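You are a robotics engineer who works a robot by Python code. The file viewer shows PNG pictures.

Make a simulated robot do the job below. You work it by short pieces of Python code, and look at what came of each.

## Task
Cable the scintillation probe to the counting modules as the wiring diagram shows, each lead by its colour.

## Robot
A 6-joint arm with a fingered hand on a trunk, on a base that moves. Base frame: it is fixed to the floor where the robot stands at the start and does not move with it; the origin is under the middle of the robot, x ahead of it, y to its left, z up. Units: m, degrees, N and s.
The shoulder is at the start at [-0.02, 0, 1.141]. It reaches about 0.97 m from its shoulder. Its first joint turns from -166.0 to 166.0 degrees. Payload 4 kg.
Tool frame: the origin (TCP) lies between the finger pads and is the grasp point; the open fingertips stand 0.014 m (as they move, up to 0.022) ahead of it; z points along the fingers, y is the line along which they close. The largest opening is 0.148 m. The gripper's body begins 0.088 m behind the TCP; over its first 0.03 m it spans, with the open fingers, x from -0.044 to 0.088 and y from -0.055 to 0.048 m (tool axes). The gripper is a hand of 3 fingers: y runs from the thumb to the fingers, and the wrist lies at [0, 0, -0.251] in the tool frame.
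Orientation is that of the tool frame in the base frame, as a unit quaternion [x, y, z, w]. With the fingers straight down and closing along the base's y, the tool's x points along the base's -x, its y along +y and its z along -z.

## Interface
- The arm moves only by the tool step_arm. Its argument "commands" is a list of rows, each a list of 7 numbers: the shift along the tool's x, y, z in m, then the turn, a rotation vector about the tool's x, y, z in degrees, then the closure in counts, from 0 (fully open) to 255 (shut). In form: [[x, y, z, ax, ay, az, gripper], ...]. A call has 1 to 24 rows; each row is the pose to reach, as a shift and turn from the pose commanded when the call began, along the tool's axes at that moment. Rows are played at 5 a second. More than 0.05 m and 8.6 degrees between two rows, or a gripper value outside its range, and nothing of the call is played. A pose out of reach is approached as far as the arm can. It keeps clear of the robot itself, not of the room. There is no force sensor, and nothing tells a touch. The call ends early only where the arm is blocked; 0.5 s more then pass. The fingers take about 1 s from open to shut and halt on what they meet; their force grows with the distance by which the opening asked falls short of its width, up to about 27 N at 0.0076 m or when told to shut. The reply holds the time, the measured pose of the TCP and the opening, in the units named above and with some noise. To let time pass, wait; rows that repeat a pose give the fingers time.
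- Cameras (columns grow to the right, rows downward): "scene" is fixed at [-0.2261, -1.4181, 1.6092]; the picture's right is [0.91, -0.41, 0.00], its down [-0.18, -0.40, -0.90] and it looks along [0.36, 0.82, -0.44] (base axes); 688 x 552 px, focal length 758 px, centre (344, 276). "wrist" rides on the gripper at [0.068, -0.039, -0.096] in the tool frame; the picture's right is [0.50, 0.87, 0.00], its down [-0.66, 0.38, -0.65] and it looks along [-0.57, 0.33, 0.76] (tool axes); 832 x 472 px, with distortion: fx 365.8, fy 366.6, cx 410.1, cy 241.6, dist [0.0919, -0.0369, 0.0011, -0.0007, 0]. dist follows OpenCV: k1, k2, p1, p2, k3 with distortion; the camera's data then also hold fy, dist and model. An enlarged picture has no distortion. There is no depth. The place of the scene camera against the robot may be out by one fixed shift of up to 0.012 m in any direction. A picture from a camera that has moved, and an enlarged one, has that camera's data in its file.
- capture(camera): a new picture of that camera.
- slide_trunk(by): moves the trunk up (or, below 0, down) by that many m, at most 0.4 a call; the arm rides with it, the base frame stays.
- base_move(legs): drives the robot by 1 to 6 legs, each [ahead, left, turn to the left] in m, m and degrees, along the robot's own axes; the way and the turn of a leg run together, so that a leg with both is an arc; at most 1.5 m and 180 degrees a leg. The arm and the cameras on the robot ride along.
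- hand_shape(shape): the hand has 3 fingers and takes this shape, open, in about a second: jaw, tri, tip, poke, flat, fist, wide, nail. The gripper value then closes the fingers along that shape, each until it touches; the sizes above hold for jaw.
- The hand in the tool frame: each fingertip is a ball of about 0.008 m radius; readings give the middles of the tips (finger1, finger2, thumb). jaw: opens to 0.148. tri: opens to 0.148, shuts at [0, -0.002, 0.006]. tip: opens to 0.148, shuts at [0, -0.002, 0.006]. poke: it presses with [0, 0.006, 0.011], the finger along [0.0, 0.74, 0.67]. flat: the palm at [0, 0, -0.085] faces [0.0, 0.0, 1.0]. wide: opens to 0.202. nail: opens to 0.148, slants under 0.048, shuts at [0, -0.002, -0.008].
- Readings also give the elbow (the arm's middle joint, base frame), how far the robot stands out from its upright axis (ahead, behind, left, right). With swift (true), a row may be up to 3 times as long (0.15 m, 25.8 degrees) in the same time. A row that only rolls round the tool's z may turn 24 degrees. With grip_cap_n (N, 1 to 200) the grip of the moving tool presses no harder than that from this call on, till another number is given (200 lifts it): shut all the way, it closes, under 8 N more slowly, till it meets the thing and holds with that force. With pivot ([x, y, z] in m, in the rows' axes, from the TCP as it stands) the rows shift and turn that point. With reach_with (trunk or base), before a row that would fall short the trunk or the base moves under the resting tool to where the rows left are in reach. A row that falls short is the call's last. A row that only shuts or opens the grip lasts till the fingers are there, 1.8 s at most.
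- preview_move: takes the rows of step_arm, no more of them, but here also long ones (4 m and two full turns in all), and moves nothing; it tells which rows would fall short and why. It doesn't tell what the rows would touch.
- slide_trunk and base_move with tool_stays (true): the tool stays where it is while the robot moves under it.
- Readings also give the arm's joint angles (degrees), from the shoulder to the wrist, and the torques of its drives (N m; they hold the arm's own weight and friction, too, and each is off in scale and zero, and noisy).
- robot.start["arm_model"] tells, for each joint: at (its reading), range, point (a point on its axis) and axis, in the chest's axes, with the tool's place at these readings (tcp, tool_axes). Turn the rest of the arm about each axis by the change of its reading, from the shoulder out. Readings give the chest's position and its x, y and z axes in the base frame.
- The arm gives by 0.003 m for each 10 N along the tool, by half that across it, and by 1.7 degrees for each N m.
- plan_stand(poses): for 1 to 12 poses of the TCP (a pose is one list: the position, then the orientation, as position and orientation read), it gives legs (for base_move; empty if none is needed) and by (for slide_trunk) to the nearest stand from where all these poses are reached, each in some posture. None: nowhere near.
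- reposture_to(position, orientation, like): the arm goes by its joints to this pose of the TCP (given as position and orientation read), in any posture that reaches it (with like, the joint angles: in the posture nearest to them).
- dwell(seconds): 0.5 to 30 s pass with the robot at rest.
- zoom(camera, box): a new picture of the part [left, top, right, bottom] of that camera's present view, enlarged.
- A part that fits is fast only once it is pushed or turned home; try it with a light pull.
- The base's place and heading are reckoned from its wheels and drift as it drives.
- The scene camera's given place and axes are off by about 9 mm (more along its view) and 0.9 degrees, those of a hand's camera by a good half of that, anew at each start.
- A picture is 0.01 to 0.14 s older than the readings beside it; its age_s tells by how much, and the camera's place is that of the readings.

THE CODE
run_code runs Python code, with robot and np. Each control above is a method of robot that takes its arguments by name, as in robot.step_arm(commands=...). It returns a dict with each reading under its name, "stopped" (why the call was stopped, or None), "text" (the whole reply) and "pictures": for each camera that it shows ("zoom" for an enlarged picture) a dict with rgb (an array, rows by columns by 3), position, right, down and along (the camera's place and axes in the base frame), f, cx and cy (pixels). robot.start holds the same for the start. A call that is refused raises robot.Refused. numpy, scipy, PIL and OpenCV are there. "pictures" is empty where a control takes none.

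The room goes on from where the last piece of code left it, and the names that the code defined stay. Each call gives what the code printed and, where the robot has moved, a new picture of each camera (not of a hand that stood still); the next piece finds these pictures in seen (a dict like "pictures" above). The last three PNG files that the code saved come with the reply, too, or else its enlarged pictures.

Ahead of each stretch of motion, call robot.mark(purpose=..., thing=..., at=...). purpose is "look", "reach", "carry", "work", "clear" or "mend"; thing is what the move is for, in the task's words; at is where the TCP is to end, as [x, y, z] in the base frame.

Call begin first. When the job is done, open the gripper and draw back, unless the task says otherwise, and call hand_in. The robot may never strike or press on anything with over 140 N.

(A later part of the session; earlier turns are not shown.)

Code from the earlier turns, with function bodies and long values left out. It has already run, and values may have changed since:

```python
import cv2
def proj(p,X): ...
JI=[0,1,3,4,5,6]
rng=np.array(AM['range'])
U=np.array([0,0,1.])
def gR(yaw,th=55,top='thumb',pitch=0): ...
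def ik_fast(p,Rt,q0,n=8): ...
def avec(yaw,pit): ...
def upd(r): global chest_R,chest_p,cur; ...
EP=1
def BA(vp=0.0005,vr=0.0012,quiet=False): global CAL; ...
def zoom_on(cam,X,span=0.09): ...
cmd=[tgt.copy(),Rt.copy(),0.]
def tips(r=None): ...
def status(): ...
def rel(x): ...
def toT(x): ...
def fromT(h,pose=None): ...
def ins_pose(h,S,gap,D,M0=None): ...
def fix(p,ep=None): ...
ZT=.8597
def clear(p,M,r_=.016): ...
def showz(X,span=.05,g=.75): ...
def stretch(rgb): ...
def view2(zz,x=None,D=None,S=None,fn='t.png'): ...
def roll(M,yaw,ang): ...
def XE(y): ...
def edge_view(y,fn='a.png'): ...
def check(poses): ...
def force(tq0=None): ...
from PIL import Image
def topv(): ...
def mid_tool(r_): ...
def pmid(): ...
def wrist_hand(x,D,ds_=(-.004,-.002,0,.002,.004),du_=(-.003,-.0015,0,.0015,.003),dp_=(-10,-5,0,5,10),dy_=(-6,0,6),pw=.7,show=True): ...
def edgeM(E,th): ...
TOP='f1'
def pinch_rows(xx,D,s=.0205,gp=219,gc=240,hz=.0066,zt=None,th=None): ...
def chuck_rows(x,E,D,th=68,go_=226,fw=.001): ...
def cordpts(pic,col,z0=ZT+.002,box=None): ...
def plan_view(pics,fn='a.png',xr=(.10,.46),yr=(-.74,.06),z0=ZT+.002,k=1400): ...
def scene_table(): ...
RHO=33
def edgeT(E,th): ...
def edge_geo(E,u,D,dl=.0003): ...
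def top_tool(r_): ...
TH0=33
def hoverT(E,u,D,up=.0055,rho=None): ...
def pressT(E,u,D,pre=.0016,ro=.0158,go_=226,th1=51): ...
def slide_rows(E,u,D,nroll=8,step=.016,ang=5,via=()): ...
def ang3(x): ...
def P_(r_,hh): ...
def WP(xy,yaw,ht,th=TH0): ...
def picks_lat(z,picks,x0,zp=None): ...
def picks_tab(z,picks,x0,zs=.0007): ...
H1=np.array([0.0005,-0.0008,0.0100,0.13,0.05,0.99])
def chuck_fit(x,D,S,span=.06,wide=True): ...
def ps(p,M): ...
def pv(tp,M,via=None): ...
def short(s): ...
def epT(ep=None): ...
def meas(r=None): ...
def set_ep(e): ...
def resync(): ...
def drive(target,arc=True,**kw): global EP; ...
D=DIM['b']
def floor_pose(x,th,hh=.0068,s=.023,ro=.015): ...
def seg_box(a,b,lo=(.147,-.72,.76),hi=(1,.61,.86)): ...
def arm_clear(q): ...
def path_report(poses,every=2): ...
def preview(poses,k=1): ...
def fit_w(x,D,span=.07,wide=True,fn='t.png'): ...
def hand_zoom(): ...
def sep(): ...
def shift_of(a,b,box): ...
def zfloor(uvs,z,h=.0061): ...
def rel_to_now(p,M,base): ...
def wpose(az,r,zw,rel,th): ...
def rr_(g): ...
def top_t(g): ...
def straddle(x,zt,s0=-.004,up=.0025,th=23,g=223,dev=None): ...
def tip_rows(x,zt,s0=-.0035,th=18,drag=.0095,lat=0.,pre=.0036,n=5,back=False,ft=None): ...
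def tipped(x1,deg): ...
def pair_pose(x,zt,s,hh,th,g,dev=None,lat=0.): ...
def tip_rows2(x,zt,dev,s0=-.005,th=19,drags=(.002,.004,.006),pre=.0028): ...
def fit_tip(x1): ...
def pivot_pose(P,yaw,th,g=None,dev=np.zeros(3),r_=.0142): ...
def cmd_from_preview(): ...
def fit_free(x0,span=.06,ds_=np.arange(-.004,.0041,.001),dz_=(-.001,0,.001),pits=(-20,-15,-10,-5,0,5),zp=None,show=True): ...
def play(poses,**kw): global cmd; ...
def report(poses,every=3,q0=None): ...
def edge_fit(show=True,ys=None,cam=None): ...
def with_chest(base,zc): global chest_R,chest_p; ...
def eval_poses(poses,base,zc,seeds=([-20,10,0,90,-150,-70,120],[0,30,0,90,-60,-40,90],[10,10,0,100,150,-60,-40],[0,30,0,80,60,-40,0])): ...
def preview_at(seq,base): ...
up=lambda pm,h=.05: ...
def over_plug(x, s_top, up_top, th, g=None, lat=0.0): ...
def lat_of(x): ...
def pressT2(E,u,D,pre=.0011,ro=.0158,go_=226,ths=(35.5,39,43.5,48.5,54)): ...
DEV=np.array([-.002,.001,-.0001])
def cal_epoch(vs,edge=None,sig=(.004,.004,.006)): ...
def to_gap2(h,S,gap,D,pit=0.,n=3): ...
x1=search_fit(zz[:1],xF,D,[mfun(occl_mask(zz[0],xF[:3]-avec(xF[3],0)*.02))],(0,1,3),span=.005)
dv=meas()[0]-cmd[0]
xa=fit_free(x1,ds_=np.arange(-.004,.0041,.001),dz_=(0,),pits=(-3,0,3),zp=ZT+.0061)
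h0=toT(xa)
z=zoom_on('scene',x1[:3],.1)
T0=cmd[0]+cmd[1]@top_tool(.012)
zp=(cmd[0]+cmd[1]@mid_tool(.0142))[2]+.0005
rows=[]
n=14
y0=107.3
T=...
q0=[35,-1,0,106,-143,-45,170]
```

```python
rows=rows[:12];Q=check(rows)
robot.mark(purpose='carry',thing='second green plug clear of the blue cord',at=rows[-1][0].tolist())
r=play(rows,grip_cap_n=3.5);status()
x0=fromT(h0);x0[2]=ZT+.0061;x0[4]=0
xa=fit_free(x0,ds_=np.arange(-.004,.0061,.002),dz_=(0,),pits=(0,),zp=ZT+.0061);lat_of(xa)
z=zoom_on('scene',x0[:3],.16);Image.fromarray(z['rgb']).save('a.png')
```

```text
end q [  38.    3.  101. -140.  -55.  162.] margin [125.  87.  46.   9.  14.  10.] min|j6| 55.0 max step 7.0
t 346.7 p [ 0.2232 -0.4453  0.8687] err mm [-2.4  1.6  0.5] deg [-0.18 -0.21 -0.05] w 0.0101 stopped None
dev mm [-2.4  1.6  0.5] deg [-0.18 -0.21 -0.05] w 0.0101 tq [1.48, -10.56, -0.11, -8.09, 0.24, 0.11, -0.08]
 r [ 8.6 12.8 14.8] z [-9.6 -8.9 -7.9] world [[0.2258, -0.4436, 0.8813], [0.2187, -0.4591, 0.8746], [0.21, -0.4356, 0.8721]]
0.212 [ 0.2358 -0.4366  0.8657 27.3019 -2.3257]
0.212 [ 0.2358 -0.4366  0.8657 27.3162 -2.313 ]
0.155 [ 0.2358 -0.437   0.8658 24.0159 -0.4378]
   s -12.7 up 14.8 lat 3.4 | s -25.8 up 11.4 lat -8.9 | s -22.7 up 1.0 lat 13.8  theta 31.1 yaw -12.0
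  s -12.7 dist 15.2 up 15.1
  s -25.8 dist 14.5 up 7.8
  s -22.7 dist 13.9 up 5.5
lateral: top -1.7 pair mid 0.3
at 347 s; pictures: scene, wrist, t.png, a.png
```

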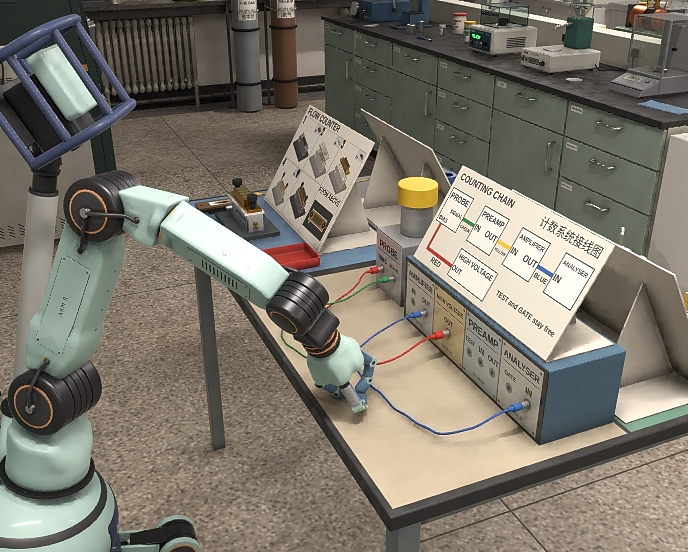

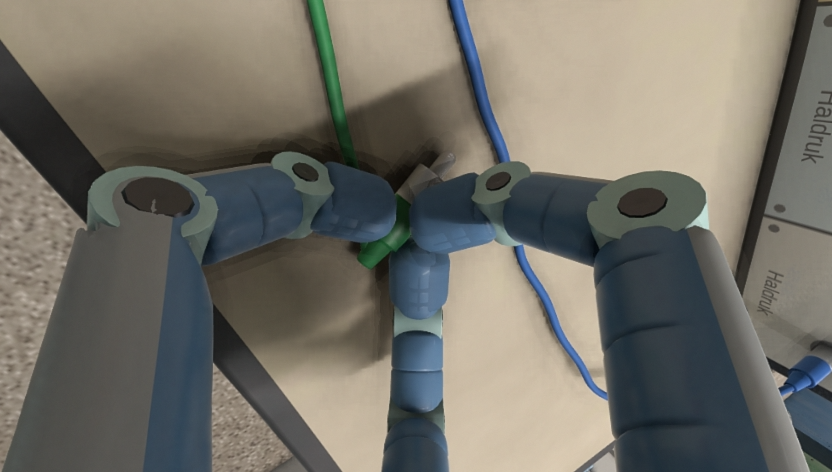

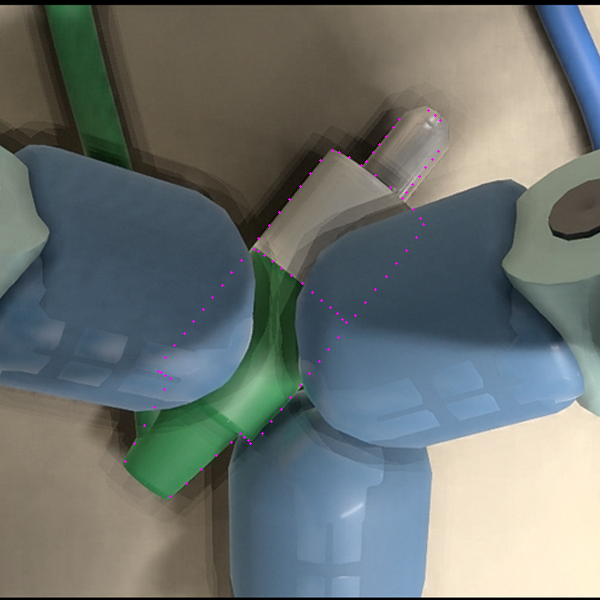

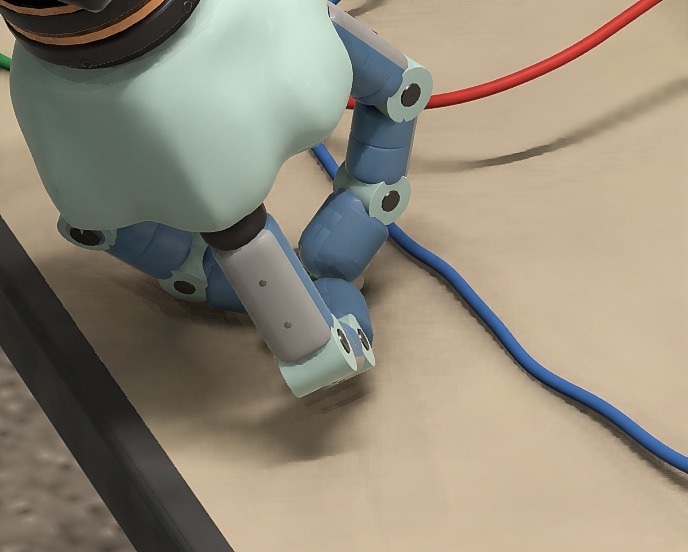

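```python
def rolled_pose(x,s,w,th,g,rho,dev,lat=0.):
    M=roll(gR(x[3],th,TOP),x[3],rho);n=roll(np.eye(3),x[3],rho)@U;B=np.r_[x[:2],ZT+D['R']]+avec(x[3],0)*s+n*w+avec(x[3]+90,0)*lat
    return B-M@(-topv()*rr_(g)/2+np.array([0,0,-.008]))-dev,M,g
dv=np.array([-.0015,.0010,.0002]);xk=xa.copy();xh=xa.copy();xh[3]=21.5
rows=[(cmd[0]+U*.003,cmd[1],222),rolled_pose(xh,-.0235,.0115,29,222,5,dv),rolled_pose(xk,-.0228,.0095,28.5,222,10,dv)]
print(np.round([(r_[0]-cmd[0])*1e3 for r_ in rows],1));check(rows)
robot.mark(purpose='reach',thing='second green plug',at=rows[-1][0].tolist())
r=play(rows,grip_cap_n=3.5);status()
xb=fit_free(xa,ds_=np.arange(-.004,.0041,.002),dz_=(0,),pits=(0,),zp=ZT+.0061);lat_of(xb)
```

```text
[[0.  0.  3. ]
 [0.7 4.2 6. ]
 [2.1 3.1 3.9]]
end q [  40.   12.   89. -139.  -74.  156.] margin [124.  87.  46.  24.  41.  10.] min|j6| 55.0 max step 9.0
t 347.9 p [ 0.2267 -0.4428  0.8728] err mm [-1.   1.   0.7] deg [ 0.02 -0.07  0.09] w 0.0184 stopped None
dev mm [-1.   1.   0.7] deg [ 0.02 -0.07  0.09] w 0.0184 tq [2.92, -12.1, -0.09, -8.07, 0.4, -0.11, -0.04]
 r [17.1 17.  17.5] z [-7.6 -7.6 -7. ] world [[0.2377, -0.4394, 0.8876], [0.224, -0.4613, 0.8729], [0.2098, -0.4356, 0.8769]]
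0.248 [ 0.2371 -0.4372  0.8653 26.4443 -0.0851]
0.248 [ 0.2371 -0.4372  0.8653 26.4826  0.0409]
0.248 [ 0.2371 -0.4372  0.8654 26.526   0.1771]
   s -0.4 up 22.3 lat 1.0 | s -22.4 up 9.8 lat -14.5 | s -23.8 up 9.5 lat 15.1  theta 28.5 yaw 1.0
  s -0.4 dist 22.3 up 22.2
  s -22.4 dist 17.5 up 7.6
  s -23.8 dist 17.9 up 11.6
lateral: top -2.2 pair mid -1.1
at 348 s; pictures: scene, wrist, t.png
```

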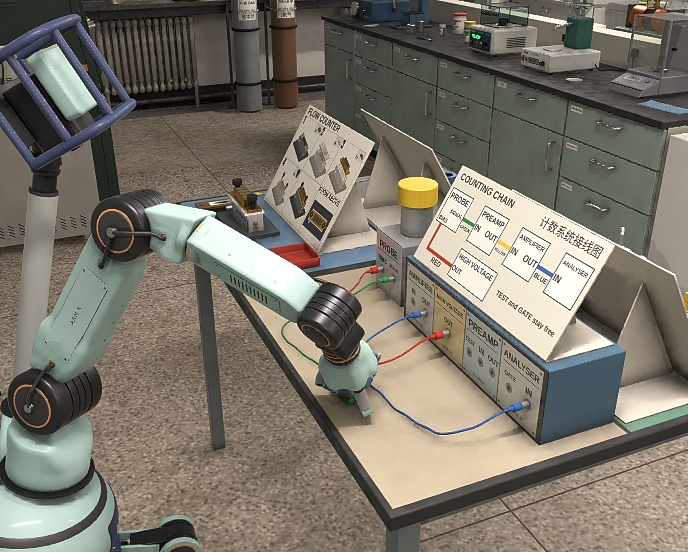

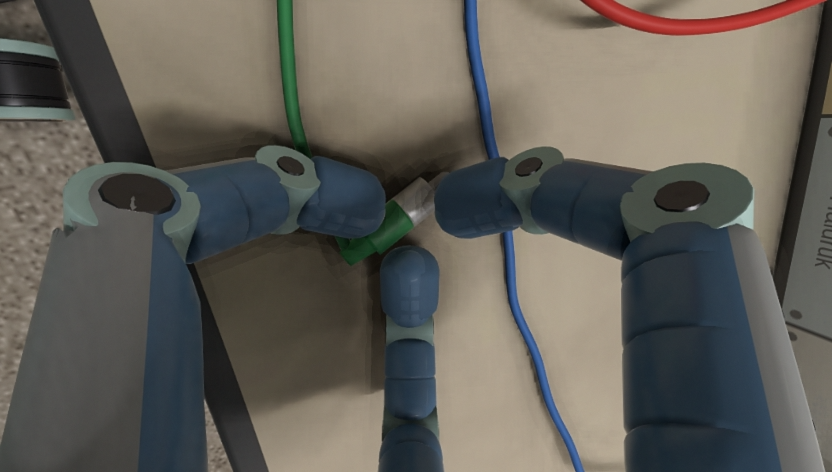

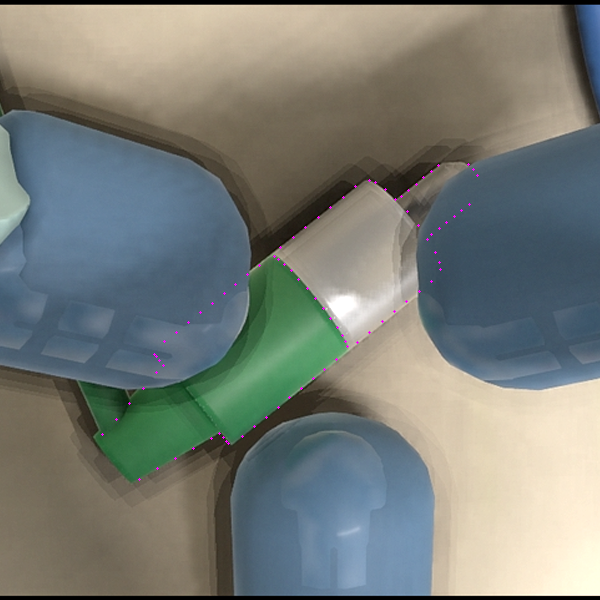

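```python
import inspect
zz=showz(xb[:3]-avec(xb[3],0)*.012,.07);view2(zz,xb,D)
Image.fromarray(robot.capture(camera='scene')['pictures']['scene']['rgb']).save('a.png')
Image.fromarray(robot.capture(camera='wrist')['pictures']['wrist']['rgb']).save('b.png')
rel(xb);status()
```

```text
  s -0.4 dist 22.3 up 22.2
  s -22.4 dist 17.5 up 7.6
  s -23.8 dist 17.9 up 11.6
dev mm [-1.   1.   0.7] deg [ 0.02 -0.07  0.09] w 0.0184 tq [2.92, -12.1, -0.09, -8.07, 0.4, -0.11, -0.04]
 r [17.1 17.  17.5] z [-7.6 -7.6 -7. ] world [[0.2377, -0.4394, 0.8876], [0.224, -0.4613, 0.8729], [0.2098, -0.4356, 0.8769]]
at 348 s; pictures: t.png, a.png, b.png
```

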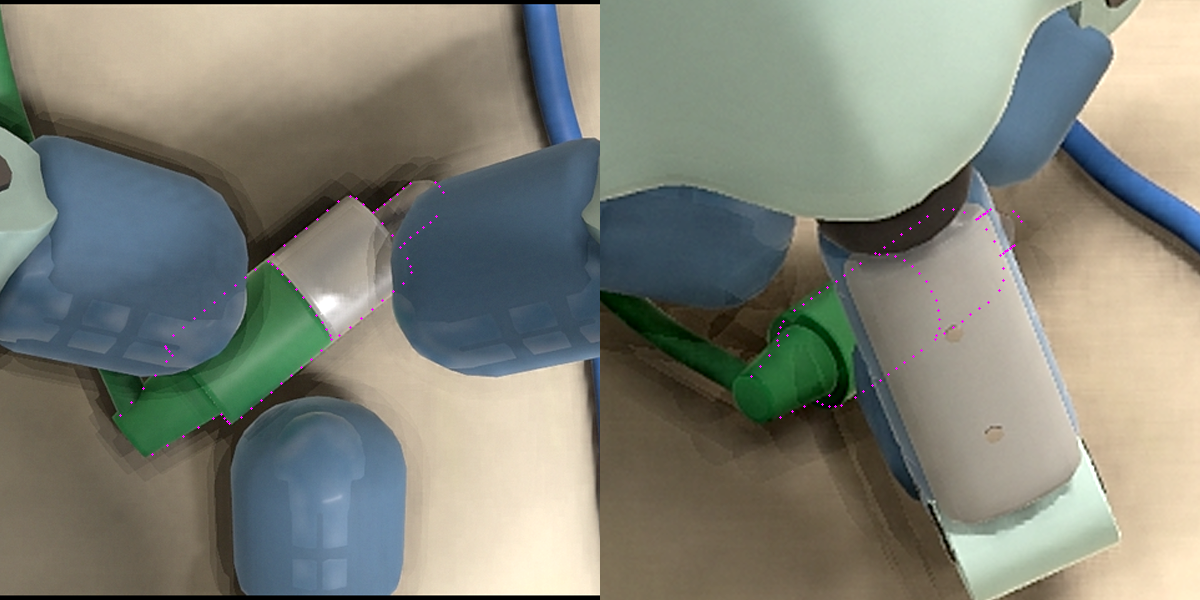

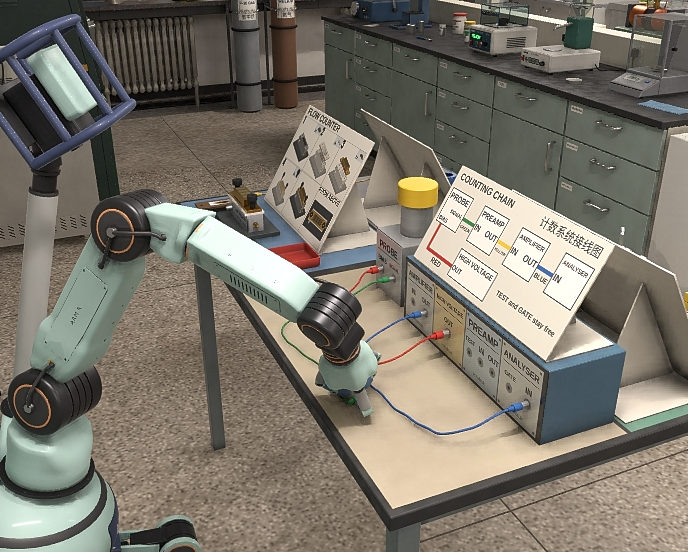

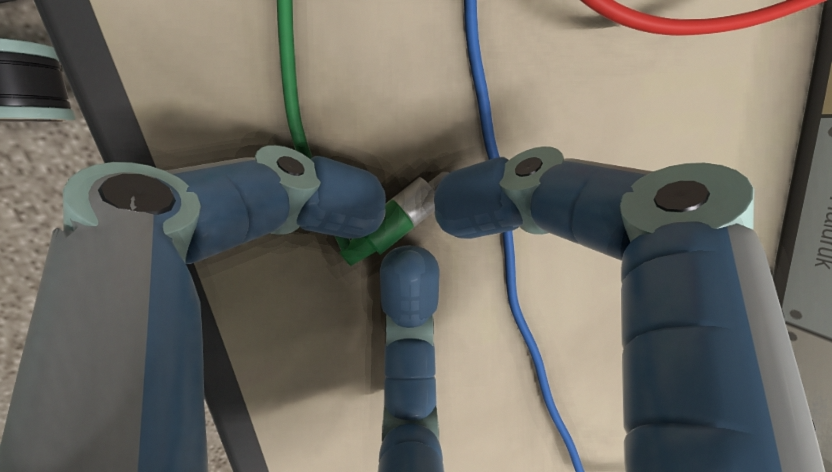

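```python
dv=meas()[0]-cmd[0]
rows=[rolled_pose(xb,-.0224,.0074,28.5,224,10,dv),rolled_pose(xb,-.0222,.0057,28.5,228,10,dv),rolled_pose(xb,-.0222,.0054,28.5,240,10,dv)]
print([np.round((r_[0]-cmd[0])*1e3,1) for r_ in rows])
robot.mark(purpose='reach',thing='green lead, free plug',at=rows[-1][0].tolist())
play(rows,grip_cap_n=3.5);status();print(sep())
xc=fit_free(xb,ds_=np.arange(-.003,.0031,.0015),dz_=(0,),pits=(-5,0,5),zp=ZT+D['R']);lat_of(xc)
```

```text
[array([ 0.7, -0.1, -2.7]), array([ 0.3,  0.1, -4.7]), array([-1.2, -0.4, -5.8])]
t 349.0 p [ 0.2261 -0.4437  0.8689] err mm [-0.4  0.6  2.6] deg [-0.17 -0.2  -0.02] w 0.0153 stopped None
dev mm [-0.4  0.6  2.6] deg [-0.17 -0.2  -0.02] w 0.0153 tq [2.17, -11.19, 0.09, -6.56, 0.04, -0.43, 0.05]
 r [12.3 13.6 14.8] z [-10.2 -10.4  -9.3] world [[0.2327, -0.4436, 0.8835], [0.224, -0.46, 0.8735], [0.2108, -0.4382, 0.8755]]
25.51
0.242 [ 0.2361 -0.4365  0.8656 30.394  -0.4731]
0.242 [ 0.236  -0.4365  0.8656 30.4028 -0.4502]
0.242 [ 0.236  -0.4365  0.8656 30.3583 -0.5412]
   s -6.6 up 18.4 lat 0.8 | s -22.4 up 11.5 lat -11.4 | s -22.7 up 6.1 lat 13.6  theta 29.7 yaw -3.8
  s -6.6 dist 18.4 up 17.9
  s -22.4 dist 16.2 up 7.8
  s -22.7 dist 14.9 up 9.7
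lateral: top -4.5 pair mid -1.5
at 349 s; pictures: scene, wrist, t.png
```

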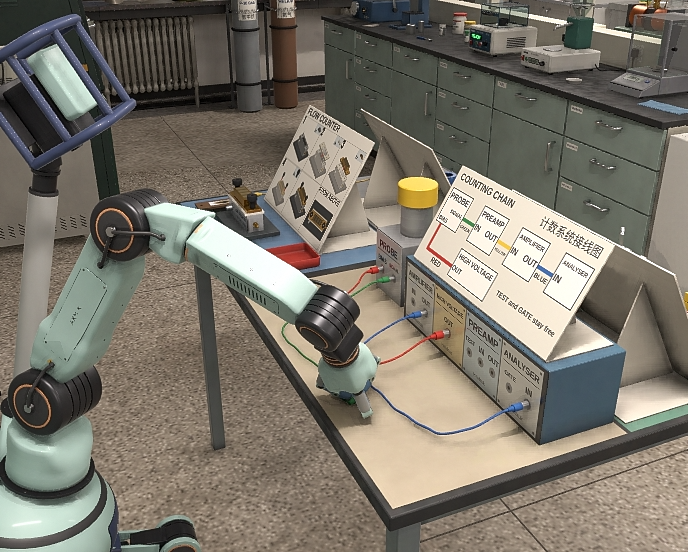

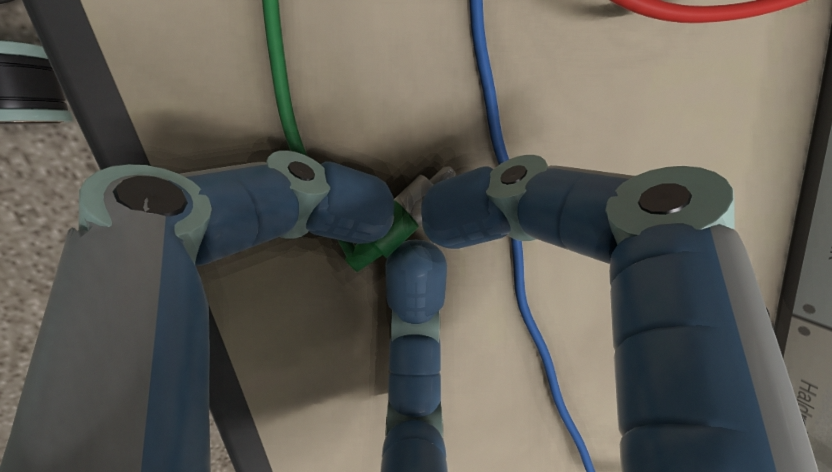

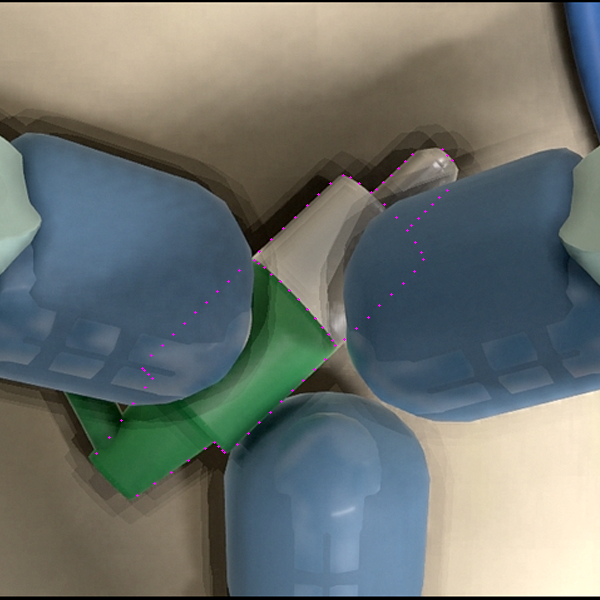

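```python
zz=showz(xc[:3]-avec(xc[3],0)*.02,.06);view2(zz,xc,D)
force(np.array([2.92, -12.1, -0.09, -8.07, 0.4, -0.11, -0.04]))
ims=[]
for z in zz:
    im=np.ascontiguousarray(stretch(z['rgb']))
    for t in tips():
        u=proj(z,t)[0];sc=z['f']/((t-z['position'])@z['along']);cv2.circle(im,(int(u[0]),int(u[1])),int(.008*sc),(255,255,0),1);cv2.circle(im,(int(u[0]),int(u[1])),2,(255,255,0),-1)
    ims.append(im)
Image.fromarray(np.hstack(ims)).save('a.png')
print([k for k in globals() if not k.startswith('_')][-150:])
```

```text
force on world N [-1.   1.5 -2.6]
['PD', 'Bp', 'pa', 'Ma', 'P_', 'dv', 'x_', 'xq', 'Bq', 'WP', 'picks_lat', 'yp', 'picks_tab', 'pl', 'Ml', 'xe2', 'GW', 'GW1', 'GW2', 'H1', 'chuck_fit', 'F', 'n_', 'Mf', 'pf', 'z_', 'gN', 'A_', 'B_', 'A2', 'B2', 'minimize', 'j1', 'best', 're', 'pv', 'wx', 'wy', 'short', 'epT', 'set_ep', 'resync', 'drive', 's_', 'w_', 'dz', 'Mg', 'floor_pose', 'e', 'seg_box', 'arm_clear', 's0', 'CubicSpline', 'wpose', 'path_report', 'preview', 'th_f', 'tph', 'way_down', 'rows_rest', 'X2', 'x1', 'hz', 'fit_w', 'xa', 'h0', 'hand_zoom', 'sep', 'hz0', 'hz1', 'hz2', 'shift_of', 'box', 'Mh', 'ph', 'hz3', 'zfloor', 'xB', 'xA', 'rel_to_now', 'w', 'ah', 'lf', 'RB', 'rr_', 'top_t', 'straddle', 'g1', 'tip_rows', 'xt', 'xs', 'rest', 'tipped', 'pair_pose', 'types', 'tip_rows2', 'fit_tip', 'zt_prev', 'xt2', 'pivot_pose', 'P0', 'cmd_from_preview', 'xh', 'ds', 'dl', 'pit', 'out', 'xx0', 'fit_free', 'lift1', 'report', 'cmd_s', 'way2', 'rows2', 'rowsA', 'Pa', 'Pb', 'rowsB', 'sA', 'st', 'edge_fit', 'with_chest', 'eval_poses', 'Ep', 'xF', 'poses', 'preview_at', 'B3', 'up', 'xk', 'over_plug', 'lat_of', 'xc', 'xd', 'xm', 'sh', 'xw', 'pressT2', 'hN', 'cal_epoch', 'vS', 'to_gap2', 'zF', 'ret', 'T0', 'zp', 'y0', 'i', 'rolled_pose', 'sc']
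at 349 s; pictures: t.png, a.png
```

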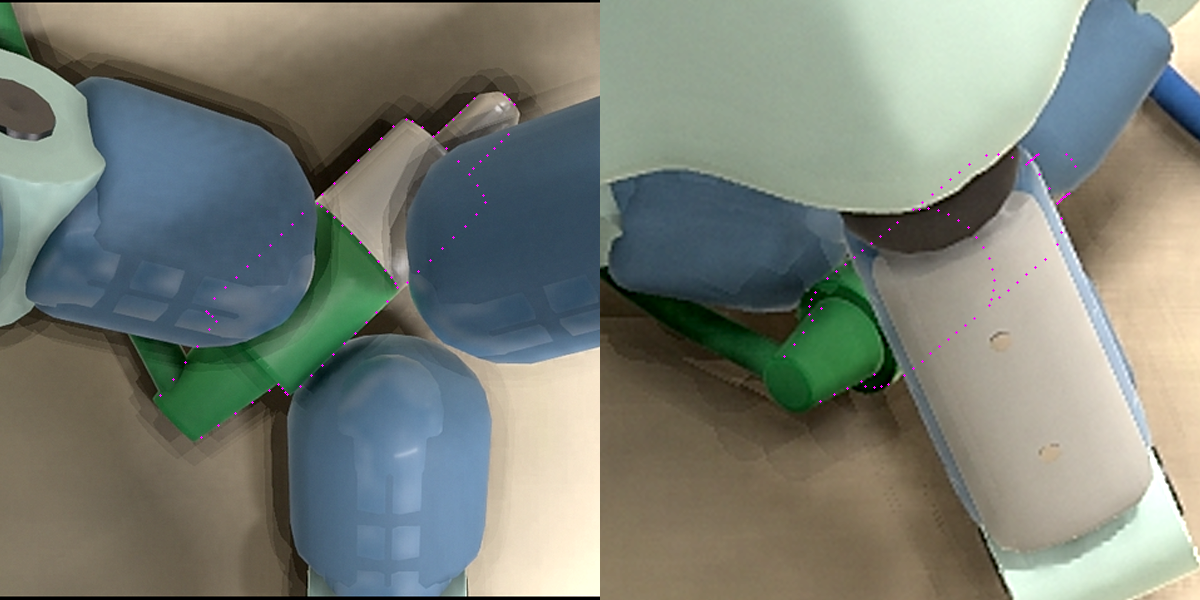

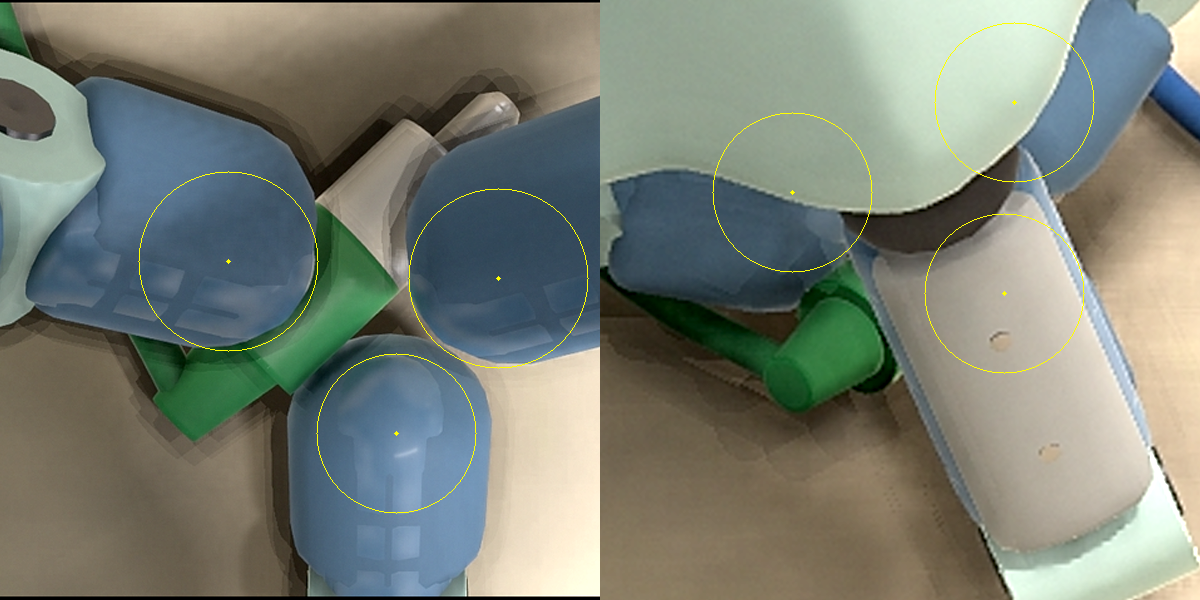

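```python
q0=np.array(cur['joint angles'])
for y in(-.42,-.46,-.50):
  for yaw in(0,5,10):
    o=[]
    for xx,th in((.18,29),(.16,29),(.134,29),(.134,33),(.136,54)):
        p,M,_=pivot_pose([xx,y,ZT+.012],yaw,th);q,e=ik_fast(p,M,q0,60);o.append((np.round(q[JI][3:]).astype(int).tolist(),round(e,4)))
    print(y,yaw,o)
S=np.array(CAL['F']['pre_in']);p,M=ins_pose(H1,S,.014,D,gR(0,80,'f1'));q,e=ik_fast(p,M,q0,80);print(np.round(q[JI]),e,clear(p,M));print(H1,rng[JI],TH0,RHO,DEV)
```

```text
-0.42 0 [([-142, -44, 178], np.float64(0.0)), ([-140, -45, 175], np.float64(0.0)), ([-138, -46, 170], np.float64(0.0)), ([-131, -45, 163], np.float64(0.0)), ([-92, -50, 123], np.float64(0.0))]
-0.42 5 [([-140, -47, 171], np.float64(0.0)), ([-139, -48, 168], np.float64(0.0)), ([-137, -49, 164], np.float64(0.0)), ([-130, -49, 157], np.float64(0.0)), ([-95, -55, 121], np.float64(0.0))]
-0.42 10 [([-139, -50, 165], np.float64(0.0)), ([-137, -51, 162], np.float64(0.0)), ([-136, -52, 159], np.float64(0.0)), ([-130, -52, 152], np.float64(0.0)), ([-98, -60, 120], np.float64(0.0))]
-0.46 0 [([-140, -47, 173], np.float64(0.0)), ([-138, -48, 170], np.float64(0.0)), ([-137, -49, 166], np.float64(0.0)), ([-130, -48, 159], np.float64(0.0)), ([-94, -53, 123], np.float64(0.0))]
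-0.46 5 [([-138, -50, 167], np.float64(0.0)), ([-137, -51, 164], np.float64(0.0)), ([-136, -52, 160], np.float64(0.0)), ([-129, -52, 154], np.float64(0.0)), ([-97, -58, 121], np.float64(0.0))]
-0.46 10 [([-138, -53, 161], np.float64(0.0)), ([-137, -54, 159], np.float64(0.0)), ([-135, -55, 155], np.float64(0.0)), ([-129, -55, 149], np.float64(0.0)), ([-100, -63, 119], np.float64(0.0))]
-0.5 0 [([-139, -50, 169], np.float64(0.0)), ([-137, -51, 166], np.float64(0.0)), ([-136, -52, 163], np.float64(0.0)), ([-130, -51, 156], np.float64(0.0)), ([-96, -56, 123], np.float64(0.0))]
-0.5 5 [([-138, -53, 164], np.float64(0.0)), ([-137, -54, 161], np.float64(0.0)), ([-135, -55, 157], np.float64(0.0)), ([-129, -55, 151], np.float64(0.0)), ([-99, -61, 121], np.float64(0.0))]
-0.5 10 [([-137, -56, 159], np.float64(0.0)), ([-136, -57, 156], np.float64(0.0)), ([-135, -58, 152], np.float64(0.0)), ([-129, -58, 147], np.float64(0.0)), ([-102, -65, 120], np.float64(0.0))]
[ 33.  18. 102. -51. -52. 101.] 2.081919344947105e-07 {'f1tip': 14, 'f2tip': 18, 'thtip': 17}
[ 0.0005 -0.0008  0.01    0.13    0.05    0.9902] [[-164.  164.]
 [ -84.  118.]
 [   2.  147.]
 [-164.  164.]
 [-115.  115.]
 [-172.  172.]] 33 33 [-0.002   0.001  -0.0001]
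at 349 s; pictures: none, as the robot has not moved
```

```python
f=np.array(cur['fingertips']);mt=(f[1]+f[2])/2;Pm=pmid()[0];dv=np.array([-.001,.001,.0007]);print(Pm,mt)
def pm_pose(P,yaw,th,rho,g,mt,dv):
    M=roll(gR(yaw,th,TOP),yaw,rho);return np.array(P)-M@mt-dv,M,g
P1=np.array([.170,-.468,Pm[2]-.001]);rows=[]
for u in(.08,.22,.4,.6,.78,.92,1):
    rows.append(pm_pose(np.r_[(Pm+(P1-Pm)*u)[:2],P1[2]],27+(6-27)*u,28.5+.5*u,10+(1-10)*u,240,mt,dv))
report(rows,2);preview(rows)
h0=toT(xc)
robot.mark(purpose='carry',thing='green lead, free plug',at=rows[-1][0].tolist())
play(rows,grip_cap_n=3.5);status();print(sep())
xd=fit_free(fromT(h0)*[1,1,0,1,0]+[0,0,ZT+D['R'],0,0],ds_=np.arange(-.003,.0061,.0015),dz_=(0,),pits=(-5,0,5),zp=ZT+D['R']);lat_of(xd)
```

```text
[ 0.2174 -0.4491  0.8745] [-0.0054 -0.0031 -0.0098]
0 [ 0.223 -0.446  0.867] [  41.   11.   91. -139.  -71.  156.] 0.0 {}
2 [ 0.209 -0.454  0.867] [  42.    6.   97. -137.  -65.  158.] 0.0 {}
4 [ 0.191 -0.463  0.867] [  43.    2.  104. -137.  -57.  161.] 0.0 {}
6 [ 0.181 -0.468  0.867] [  43.   -1.  108. -137.  -53.  164.] 0.0001 {}
7 every row is in reach
fingertips at the last pose, as now bent (base frame): [[0.186, -0.468, 0.883], [0.172, -0.482, 0.874], [0.168, -0.457, 0.873]]
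t 350.8 p [ 0.1797 -0.4671  0.8675] err mm [-1.5  0.7  0.2] deg [-0.18 -0.27  0.04] w 0.0145 stopped None
dev mm [-1.5  0.7  0.2] deg [-0.18 -0.27  0.04] w 0.0145 tq [1.86, -9.5, 0.09, -7.98, 0.19, 0.19, -0.02]
 r [11.8 14.6 14.8] z [-9.7 -8.9 -9.3] world [[0.1852, -0.4665, 0.8817], [0.171, -0.4812, 0.8718], [0.1671, -0.4558, 0.872]]
25.68
0.225 [ 0.1922 -0.4642  0.8646  9.3295 -0.8923]
0.225 [ 0.1922 -0.4642  0.8646  9.3413 -0.8999]
0.225 [ 0.1922 -0.4642  0.8646  9.3643 -0.8526]
   s -7.6 up 17.0 lat 0.8 | s -23.7 up 8.4 lat -12.5 | s -23.5 up 5.6 lat 13.0  theta 30.2 yaw -3.3
  s -7.6 dist 17.0 up 17.0
  s -23.7 dist 15.0 up 6.9
  s -23.5 dist 14.2 up 7.0
lateral: top -1.2 pair mid -0.5
at 351 s; pictures: scene, wrist, t.png
```

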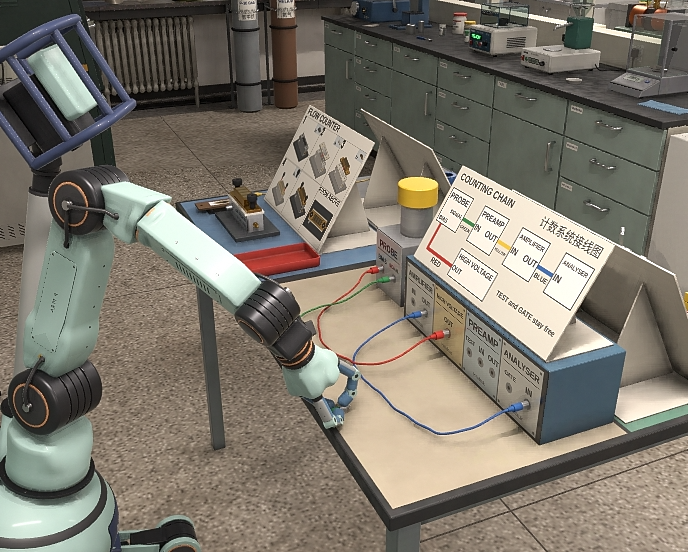

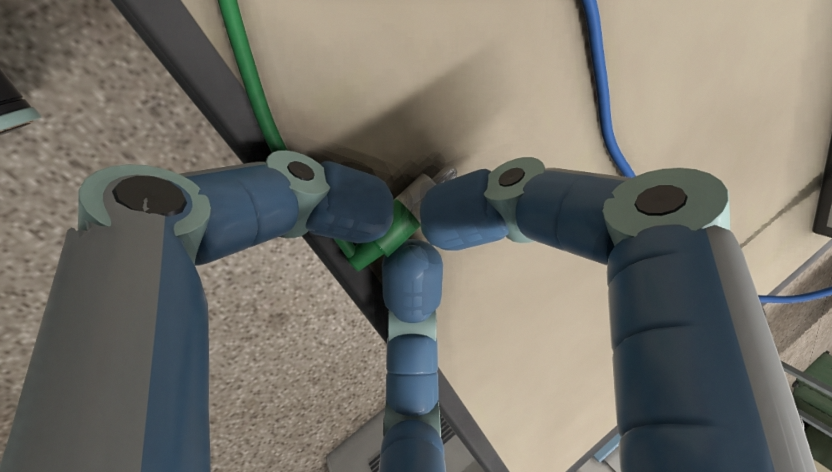

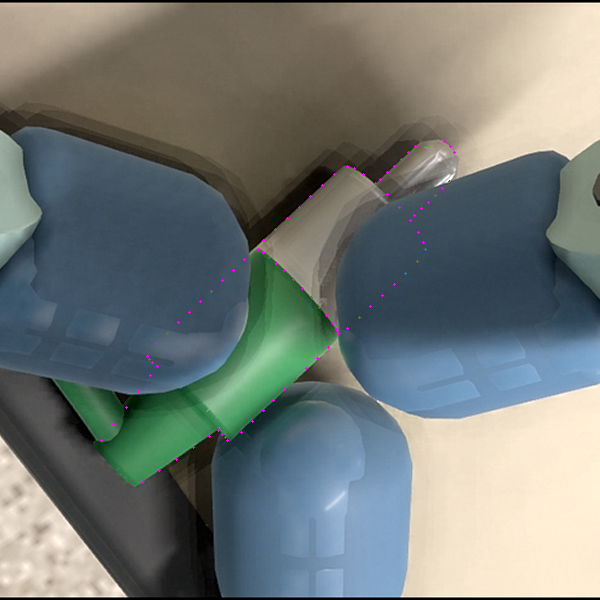

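```python
o=edge_fit();edge_view(-.468)
wb=fix(robot.capture(camera='wrist')['pictures']['wrist'],EP);print(wb['position'],XE(-.468))
zz=showz(xd[:3]-avec(xd[3],0)*.02,.09);view2(zz,xd,D)
```

```text
[[-0.622, 1.016], [-0.617, 1.023], [-0.612, 1.018], [-0.607, 1.16], [-0.602, 1.005], [-0.597, 1.042], [-0.592, 1.039], [-0.587, 1.154], [-0.582, 1.029], [-0.577, 1.153], [-0.572, 1.0], [-0.567, 1.157], [-0.562, 1.021]]
[ 0.1571 -0.4072  0.9686] 0.146462
at 351 s; pictures: a.png, t.png
```

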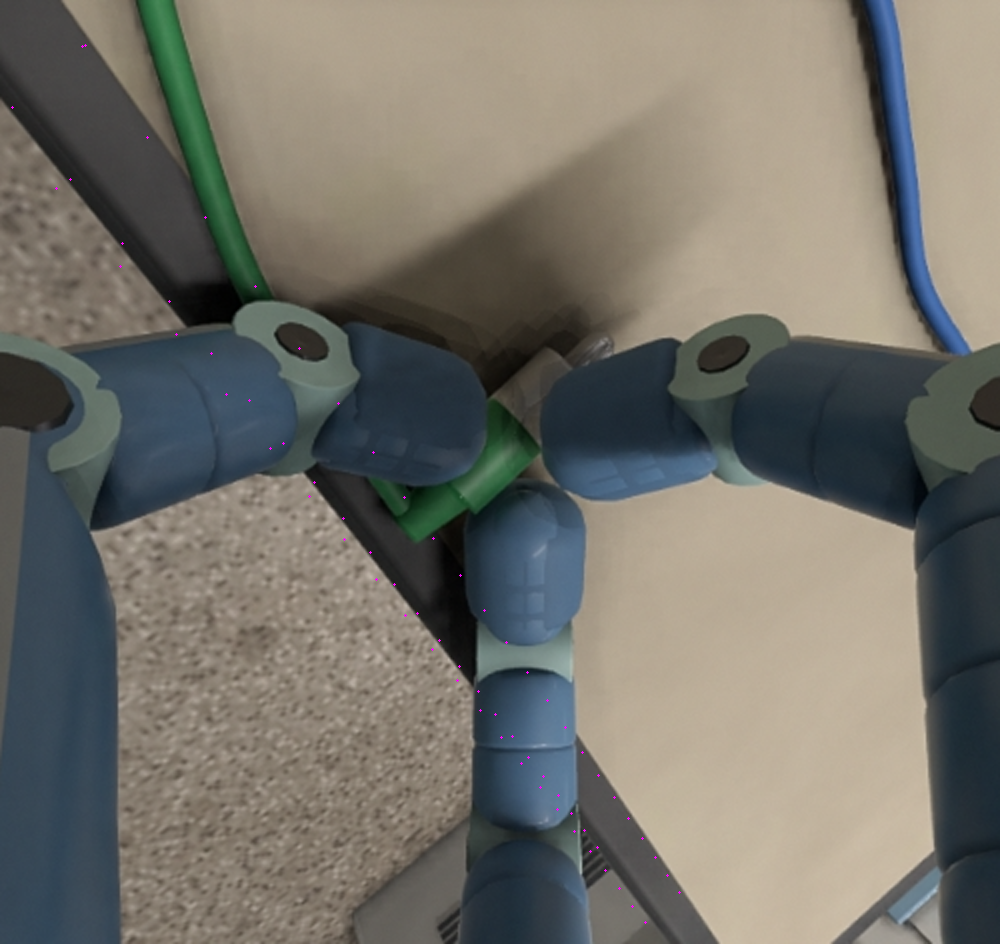

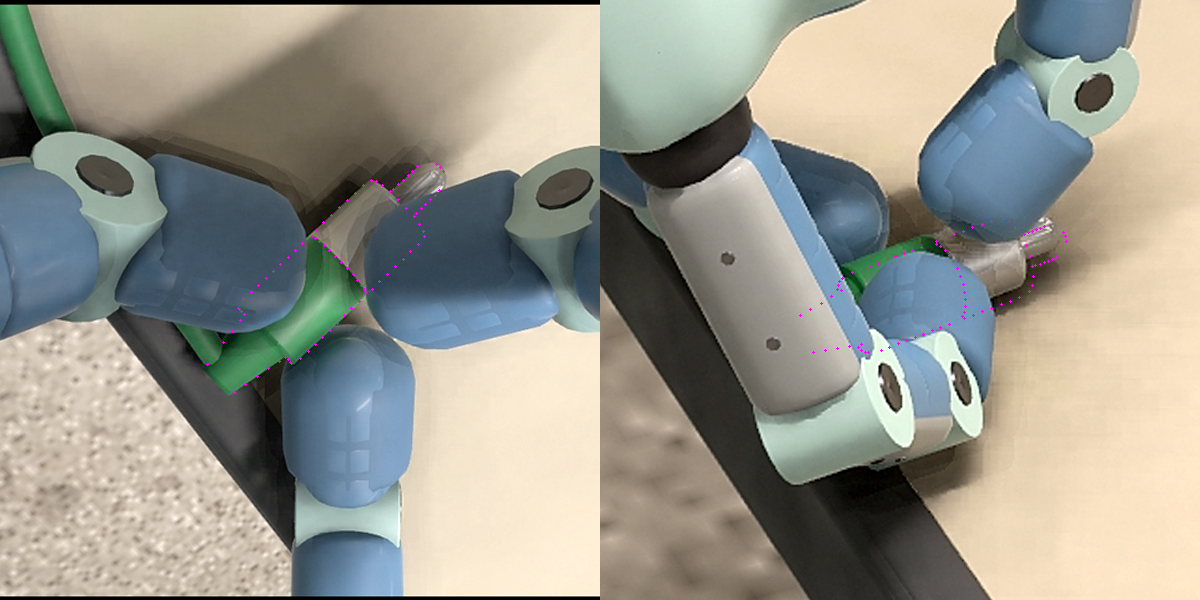

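```python
f=np.array(cur['fingertips']);mt=(f[1]+f[2])/2;Pm=pmid()[0];dv=np.array([-.0013,.0007,.0003]);xe=XE(-.468)+.0012;zax=.8647
P1=np.array([xe+.0005-.0167,-.470,Pm[2]]);rows=[]
for u,dz in((.12,0),(.42,0),(.73,0),(.94,-.0012),(1,-.003),(1,-.0055)):
    v=min(1,u*1.3);rows.append(pm_pose(Pm+(P1-Pm)*u+U*dz,6-7*v,29,1-1.5*v,240,mt,dv))
tf=np.array([xe+.0039,P1[1]+.0002,zax+.0121])
def anch(tf,yaw,th,th0,g,dv,ro=.0158,rho=0):
    M=roll(gR(yaw,th,TOP),yaw,rho);return tf-avec(yaw,0)*.007*np.radians(th-th0)-M@top_tool(ro)-dv,M,g
for th in(29,31.5,35.5,40.5,45.5,49.5,52):rows.append(anch(tf,-1+(th-29)/23*1.5,th,29,226,dv))
for r_ in rows:print(np.round(r_[0],4),np.round(r_[0]+dv+r_[1]@top_tool(.0118 if r_[2]>230 else .0158),4),np.round(r_[0]+dv+r_[1]@mid_tool(.0147 if r_[2]>230 else .0158),4))
report(rows,2);preview(rows)
```

```text
[ 0.1765 -0.4682  0.8671] [ 0.1813 -0.4671  0.8807] [ 0.1647 -0.4684  0.8713]
[ 0.1652 -0.4692  0.8671] [ 0.17   -0.4683  0.8807] [ 0.1534 -0.4689  0.8713]
[ 0.1536 -0.4702  0.8671] [ 0.1584 -0.4695  0.8807] [ 0.1417 -0.4694  0.8713]
[ 0.1457 -0.4706  0.8659] [ 0.1505 -0.4699  0.8795] [ 0.1338 -0.4697  0.8701]
[ 0.1434 -0.4707  0.8641] [ 0.1482 -0.47    0.8777] [ 0.1316 -0.4698  0.8683]
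[ 0.1434 -0.4707  0.8616] [ 0.1482 -0.47    0.8752] [ 0.1316 -0.4698  0.8658]
[ 0.1433 -0.4703  0.8612] [ 0.1516 -0.4698  0.8768] [ 0.1309 -0.4694  0.8651]
[ 0.1436 -0.4704  0.8608] [ 0.1513 -0.4698  0.8768] [ 0.1312 -0.4695  0.8642]
[ 0.1443 -0.4704  0.8602] [ 0.1508 -0.4698  0.8768] [ 0.1316 -0.4696  0.8629]
[ 0.1451 -0.4705  0.8596] [ 0.1502 -0.4698  0.8768] [ 0.1323 -0.4697  0.8613]
[ 0.146  -0.4705  0.8591] [ 0.1495 -0.4698  0.8768] [ 0.1331 -0.4698  0.8598]
[ 0.1467 -0.4705  0.8588] [ 0.1491 -0.4698  0.8768] [ 0.1338 -0.4699  0.8586]
[ 0.1472 -0.4705  0.8587] [ 0.1488 -0.4698  0.8768] [ 0.1343 -0.47    0.858 ]
0 [ 0.176 -0.468  0.867] [  44.   -2.  109. -137.  -52.  164.] 0.0 {}
2 [ 0.154 -0.47   0.867] [  45.   -5.  114. -137.  -49.  167.] 0.0 {}
4 [ 0.143 -0.471  0.864] [  46.   -6.  115. -137.  -48.  165.] 0.0 {}
6 [ 0.143 -0.47   0.861] [  46.   -6.  115. -136.  -49.  165.] 0.0 {}
8 [ 0.144 -0.47   0.86 ] [  49.   -6.  120. -124.  -47.  153.] 0.0 {}
10 [ 0.146 -0.471  0.859] [  53.   -6.  126. -106.  -49.  134.] 0.0 {}
12 [ 0.147 -0.471  0.859] [ 55.  -5. 129. -96. -53. 123.] 0.0 {}
13 every row is in reach
fingertips at the last pose, as now bent (base frame): [[0.145, -0.471, 0.875], [0.135, -0.484, 0.86], [0.134, -0.458, 0.859]]
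at 351 s; pictures: scene, wrist
```

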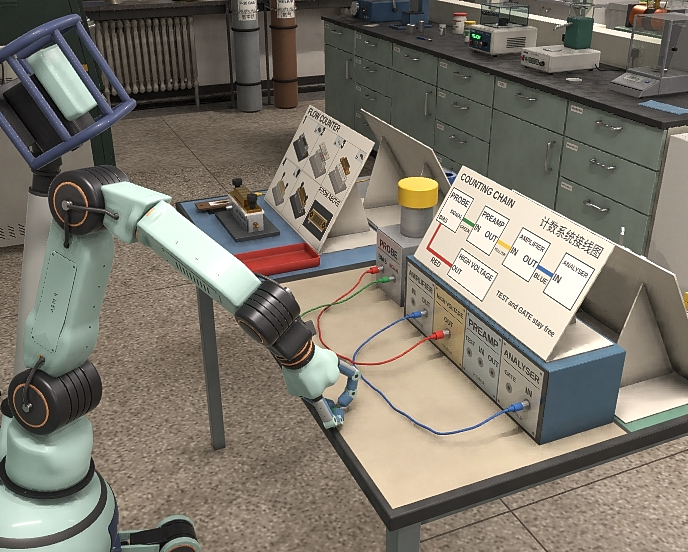

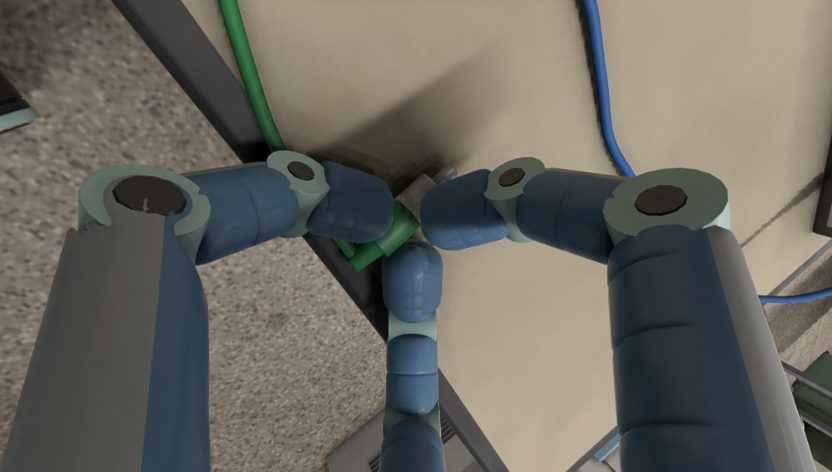

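```python
rows[5]=(rows[5][0]+U*.001,rows[5][1],240);h0=toT(xd)
robot.mark(purpose='reach',thing='green lead, free plug',at=rows[-1][0].tolist())
play(rows,grip_cap_n=3.8);status();print(sep())
xe_=np.array([.1555,-.4697,.865,2,0])
xf=fit_free(xe_,ds_=np.arange(-.004,.0061,.002),dz_=(-.001,0,.001),pits=(-5,0,5,10));lat_of(xf)
zz=showz(xf[:3]-avec(xf[3],0)*.014,.07);view2(zz,xf,D)
```

```text
t 353.8 p [ 0.146  -0.4693  0.8617] err mm [-1.2  1.3  3. ] deg [-0.16  0.04 -0.18] w 0.0167 stopped None
dev mm [-1.2  1.3  3. ] deg [-0.16  0.04 -0.18] w 0.0167 tq [1.56, -5.41, -0.08, -5.66, -0.16, 0.32, -0.06]
 r [20.1 16.3 16.4] z [-6.  -8.1 -7.9] world [[0.1536, -0.4675, 0.8811], [0.1346, -0.4835, 0.8602], [0.1348, -0.455, 0.8602]]
28.47
0.275 [ 0.1576 -0.4675  0.8665  1.0065 -0.1197]
0.275 [ 0.1576 -0.4675  0.8665  0.983  -0.214 ]
0.275 [ 0.1576 -0.4675  0.8665  1.0187 -0.1436]
   s -4.1 up 14.6 lat 0.2 | s -23.3 up -6.2 lat -15.6 | s -22.6 up -6.4 lat 12.8  theta 52.1 yaw -0.7
  s -4.1 dist 14.6 up 14.6
  s -23.3 dist 16.8 up -6.3
  s -22.6 dist 14.3 up -6.3
lateral: top 0.1 pair mid -1.4
at 354 s; pictures: scene, wrist, t.png
```

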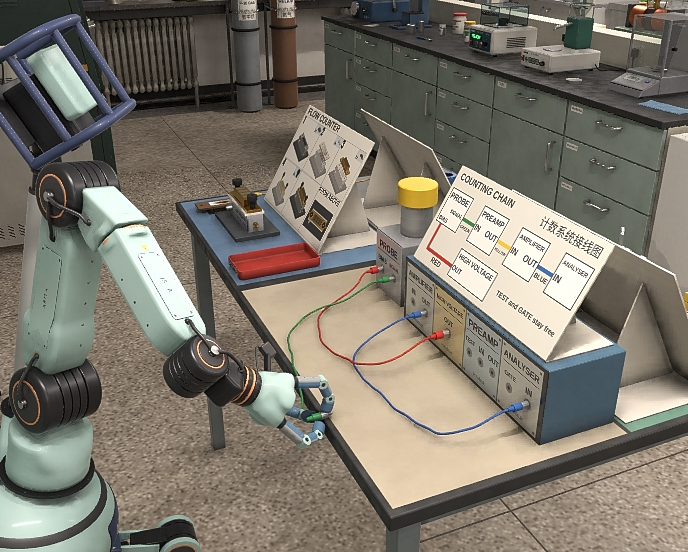

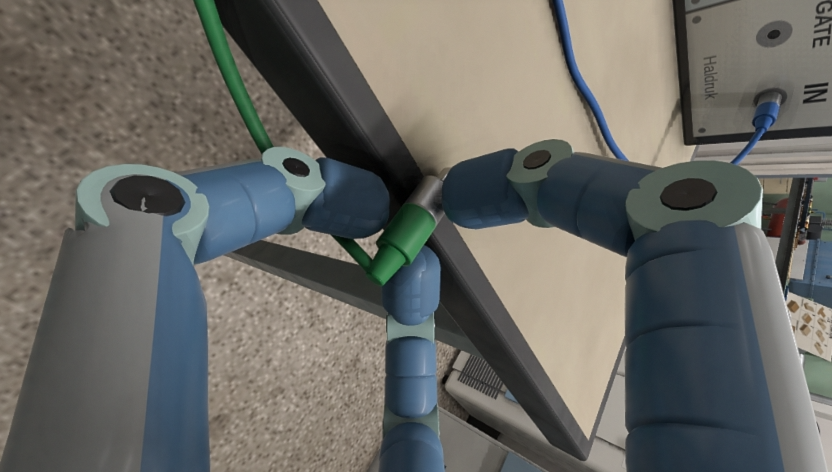

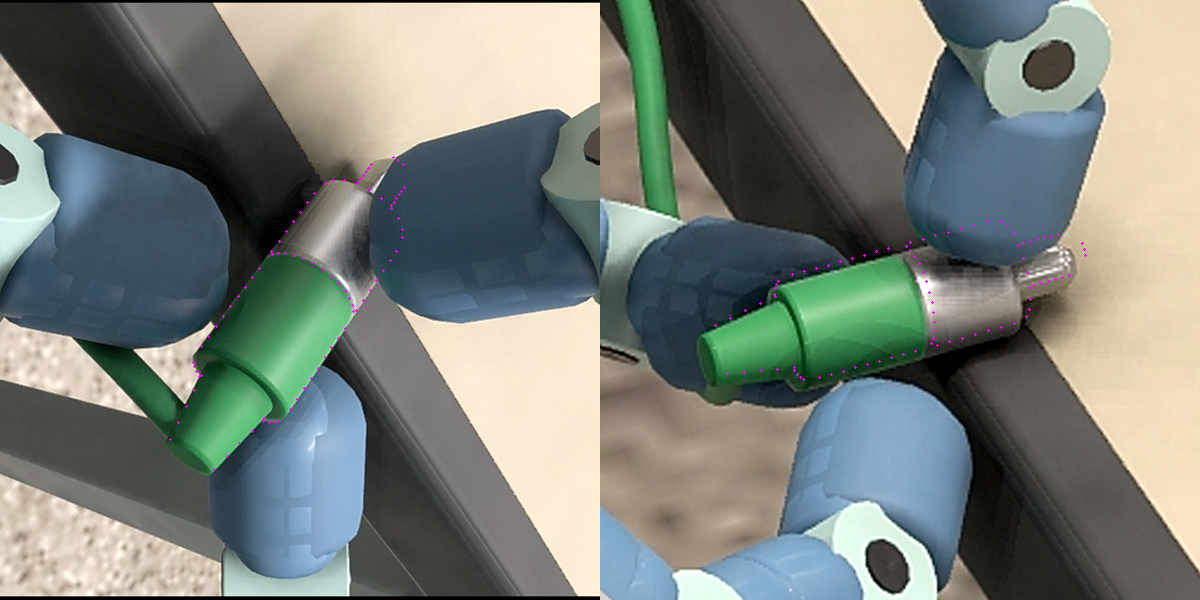

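```python
p0,M0,_=cmd
rows=[(p0,M0,255),(p0+[0,0,.005],M0,255),(p0+[0,0,.012],M0,255),(p0+[0.002,0,.024],M0,255)]
robot.mark(purpose='carry',thing='green lead, free plug',at=rows[-1][0].tolist())
play(rows,grip_cap_n=8);status();print(sep())
xg=wrist_hand(fromT(H1+[0,0,.002,0,0,0]),D,dp_=(-15,-10,-5,0,5,10));rel(xg)
zz=showz(xg[:3]-avec(*xg[3:])*.014,.07);view2(zz,xg,D)
```

```text
t 355.4 p [ 0.1469 -0.4685  0.883 ] err mm [-2.2  2.1  0.3] deg [-0.25  0.23 -0.2 ] w 0.0101 stopped None
dev mm [-2.2  2.1  0.3] deg [-0.25  0.23 -0.2 ] w 0.0101 tq [1.61, -7.08, 0.03, -7.68, 0.47, -0.42, -0.13]
 r [13.6 10.6 12.7] z [-8.7 -9.3 -8.5] world [[0.1485, -0.4681, 0.8991], [0.1371, -0.4783, 0.8855], [0.1362, -0.4576, 0.8831]]
20.88
in hand [  0.1566  -0.4679   0.8807  -0.8861 -28.425 ] score 0.209
   s -15.9 up 12.3 lat -0.6 | s -19.3 up -5.1 lat -10.6 | s -19.3 up -7.4 lat 10.1  theta 80.2 yaw 0.9
  s -15.9 dist 12.3 up 10.8
  s -19.3 dist 11.8 up -4.3
  s -19.3 dist 12.6 up -6.7
at 356 s; pictures: scene, wrist, a.png, t.png
```

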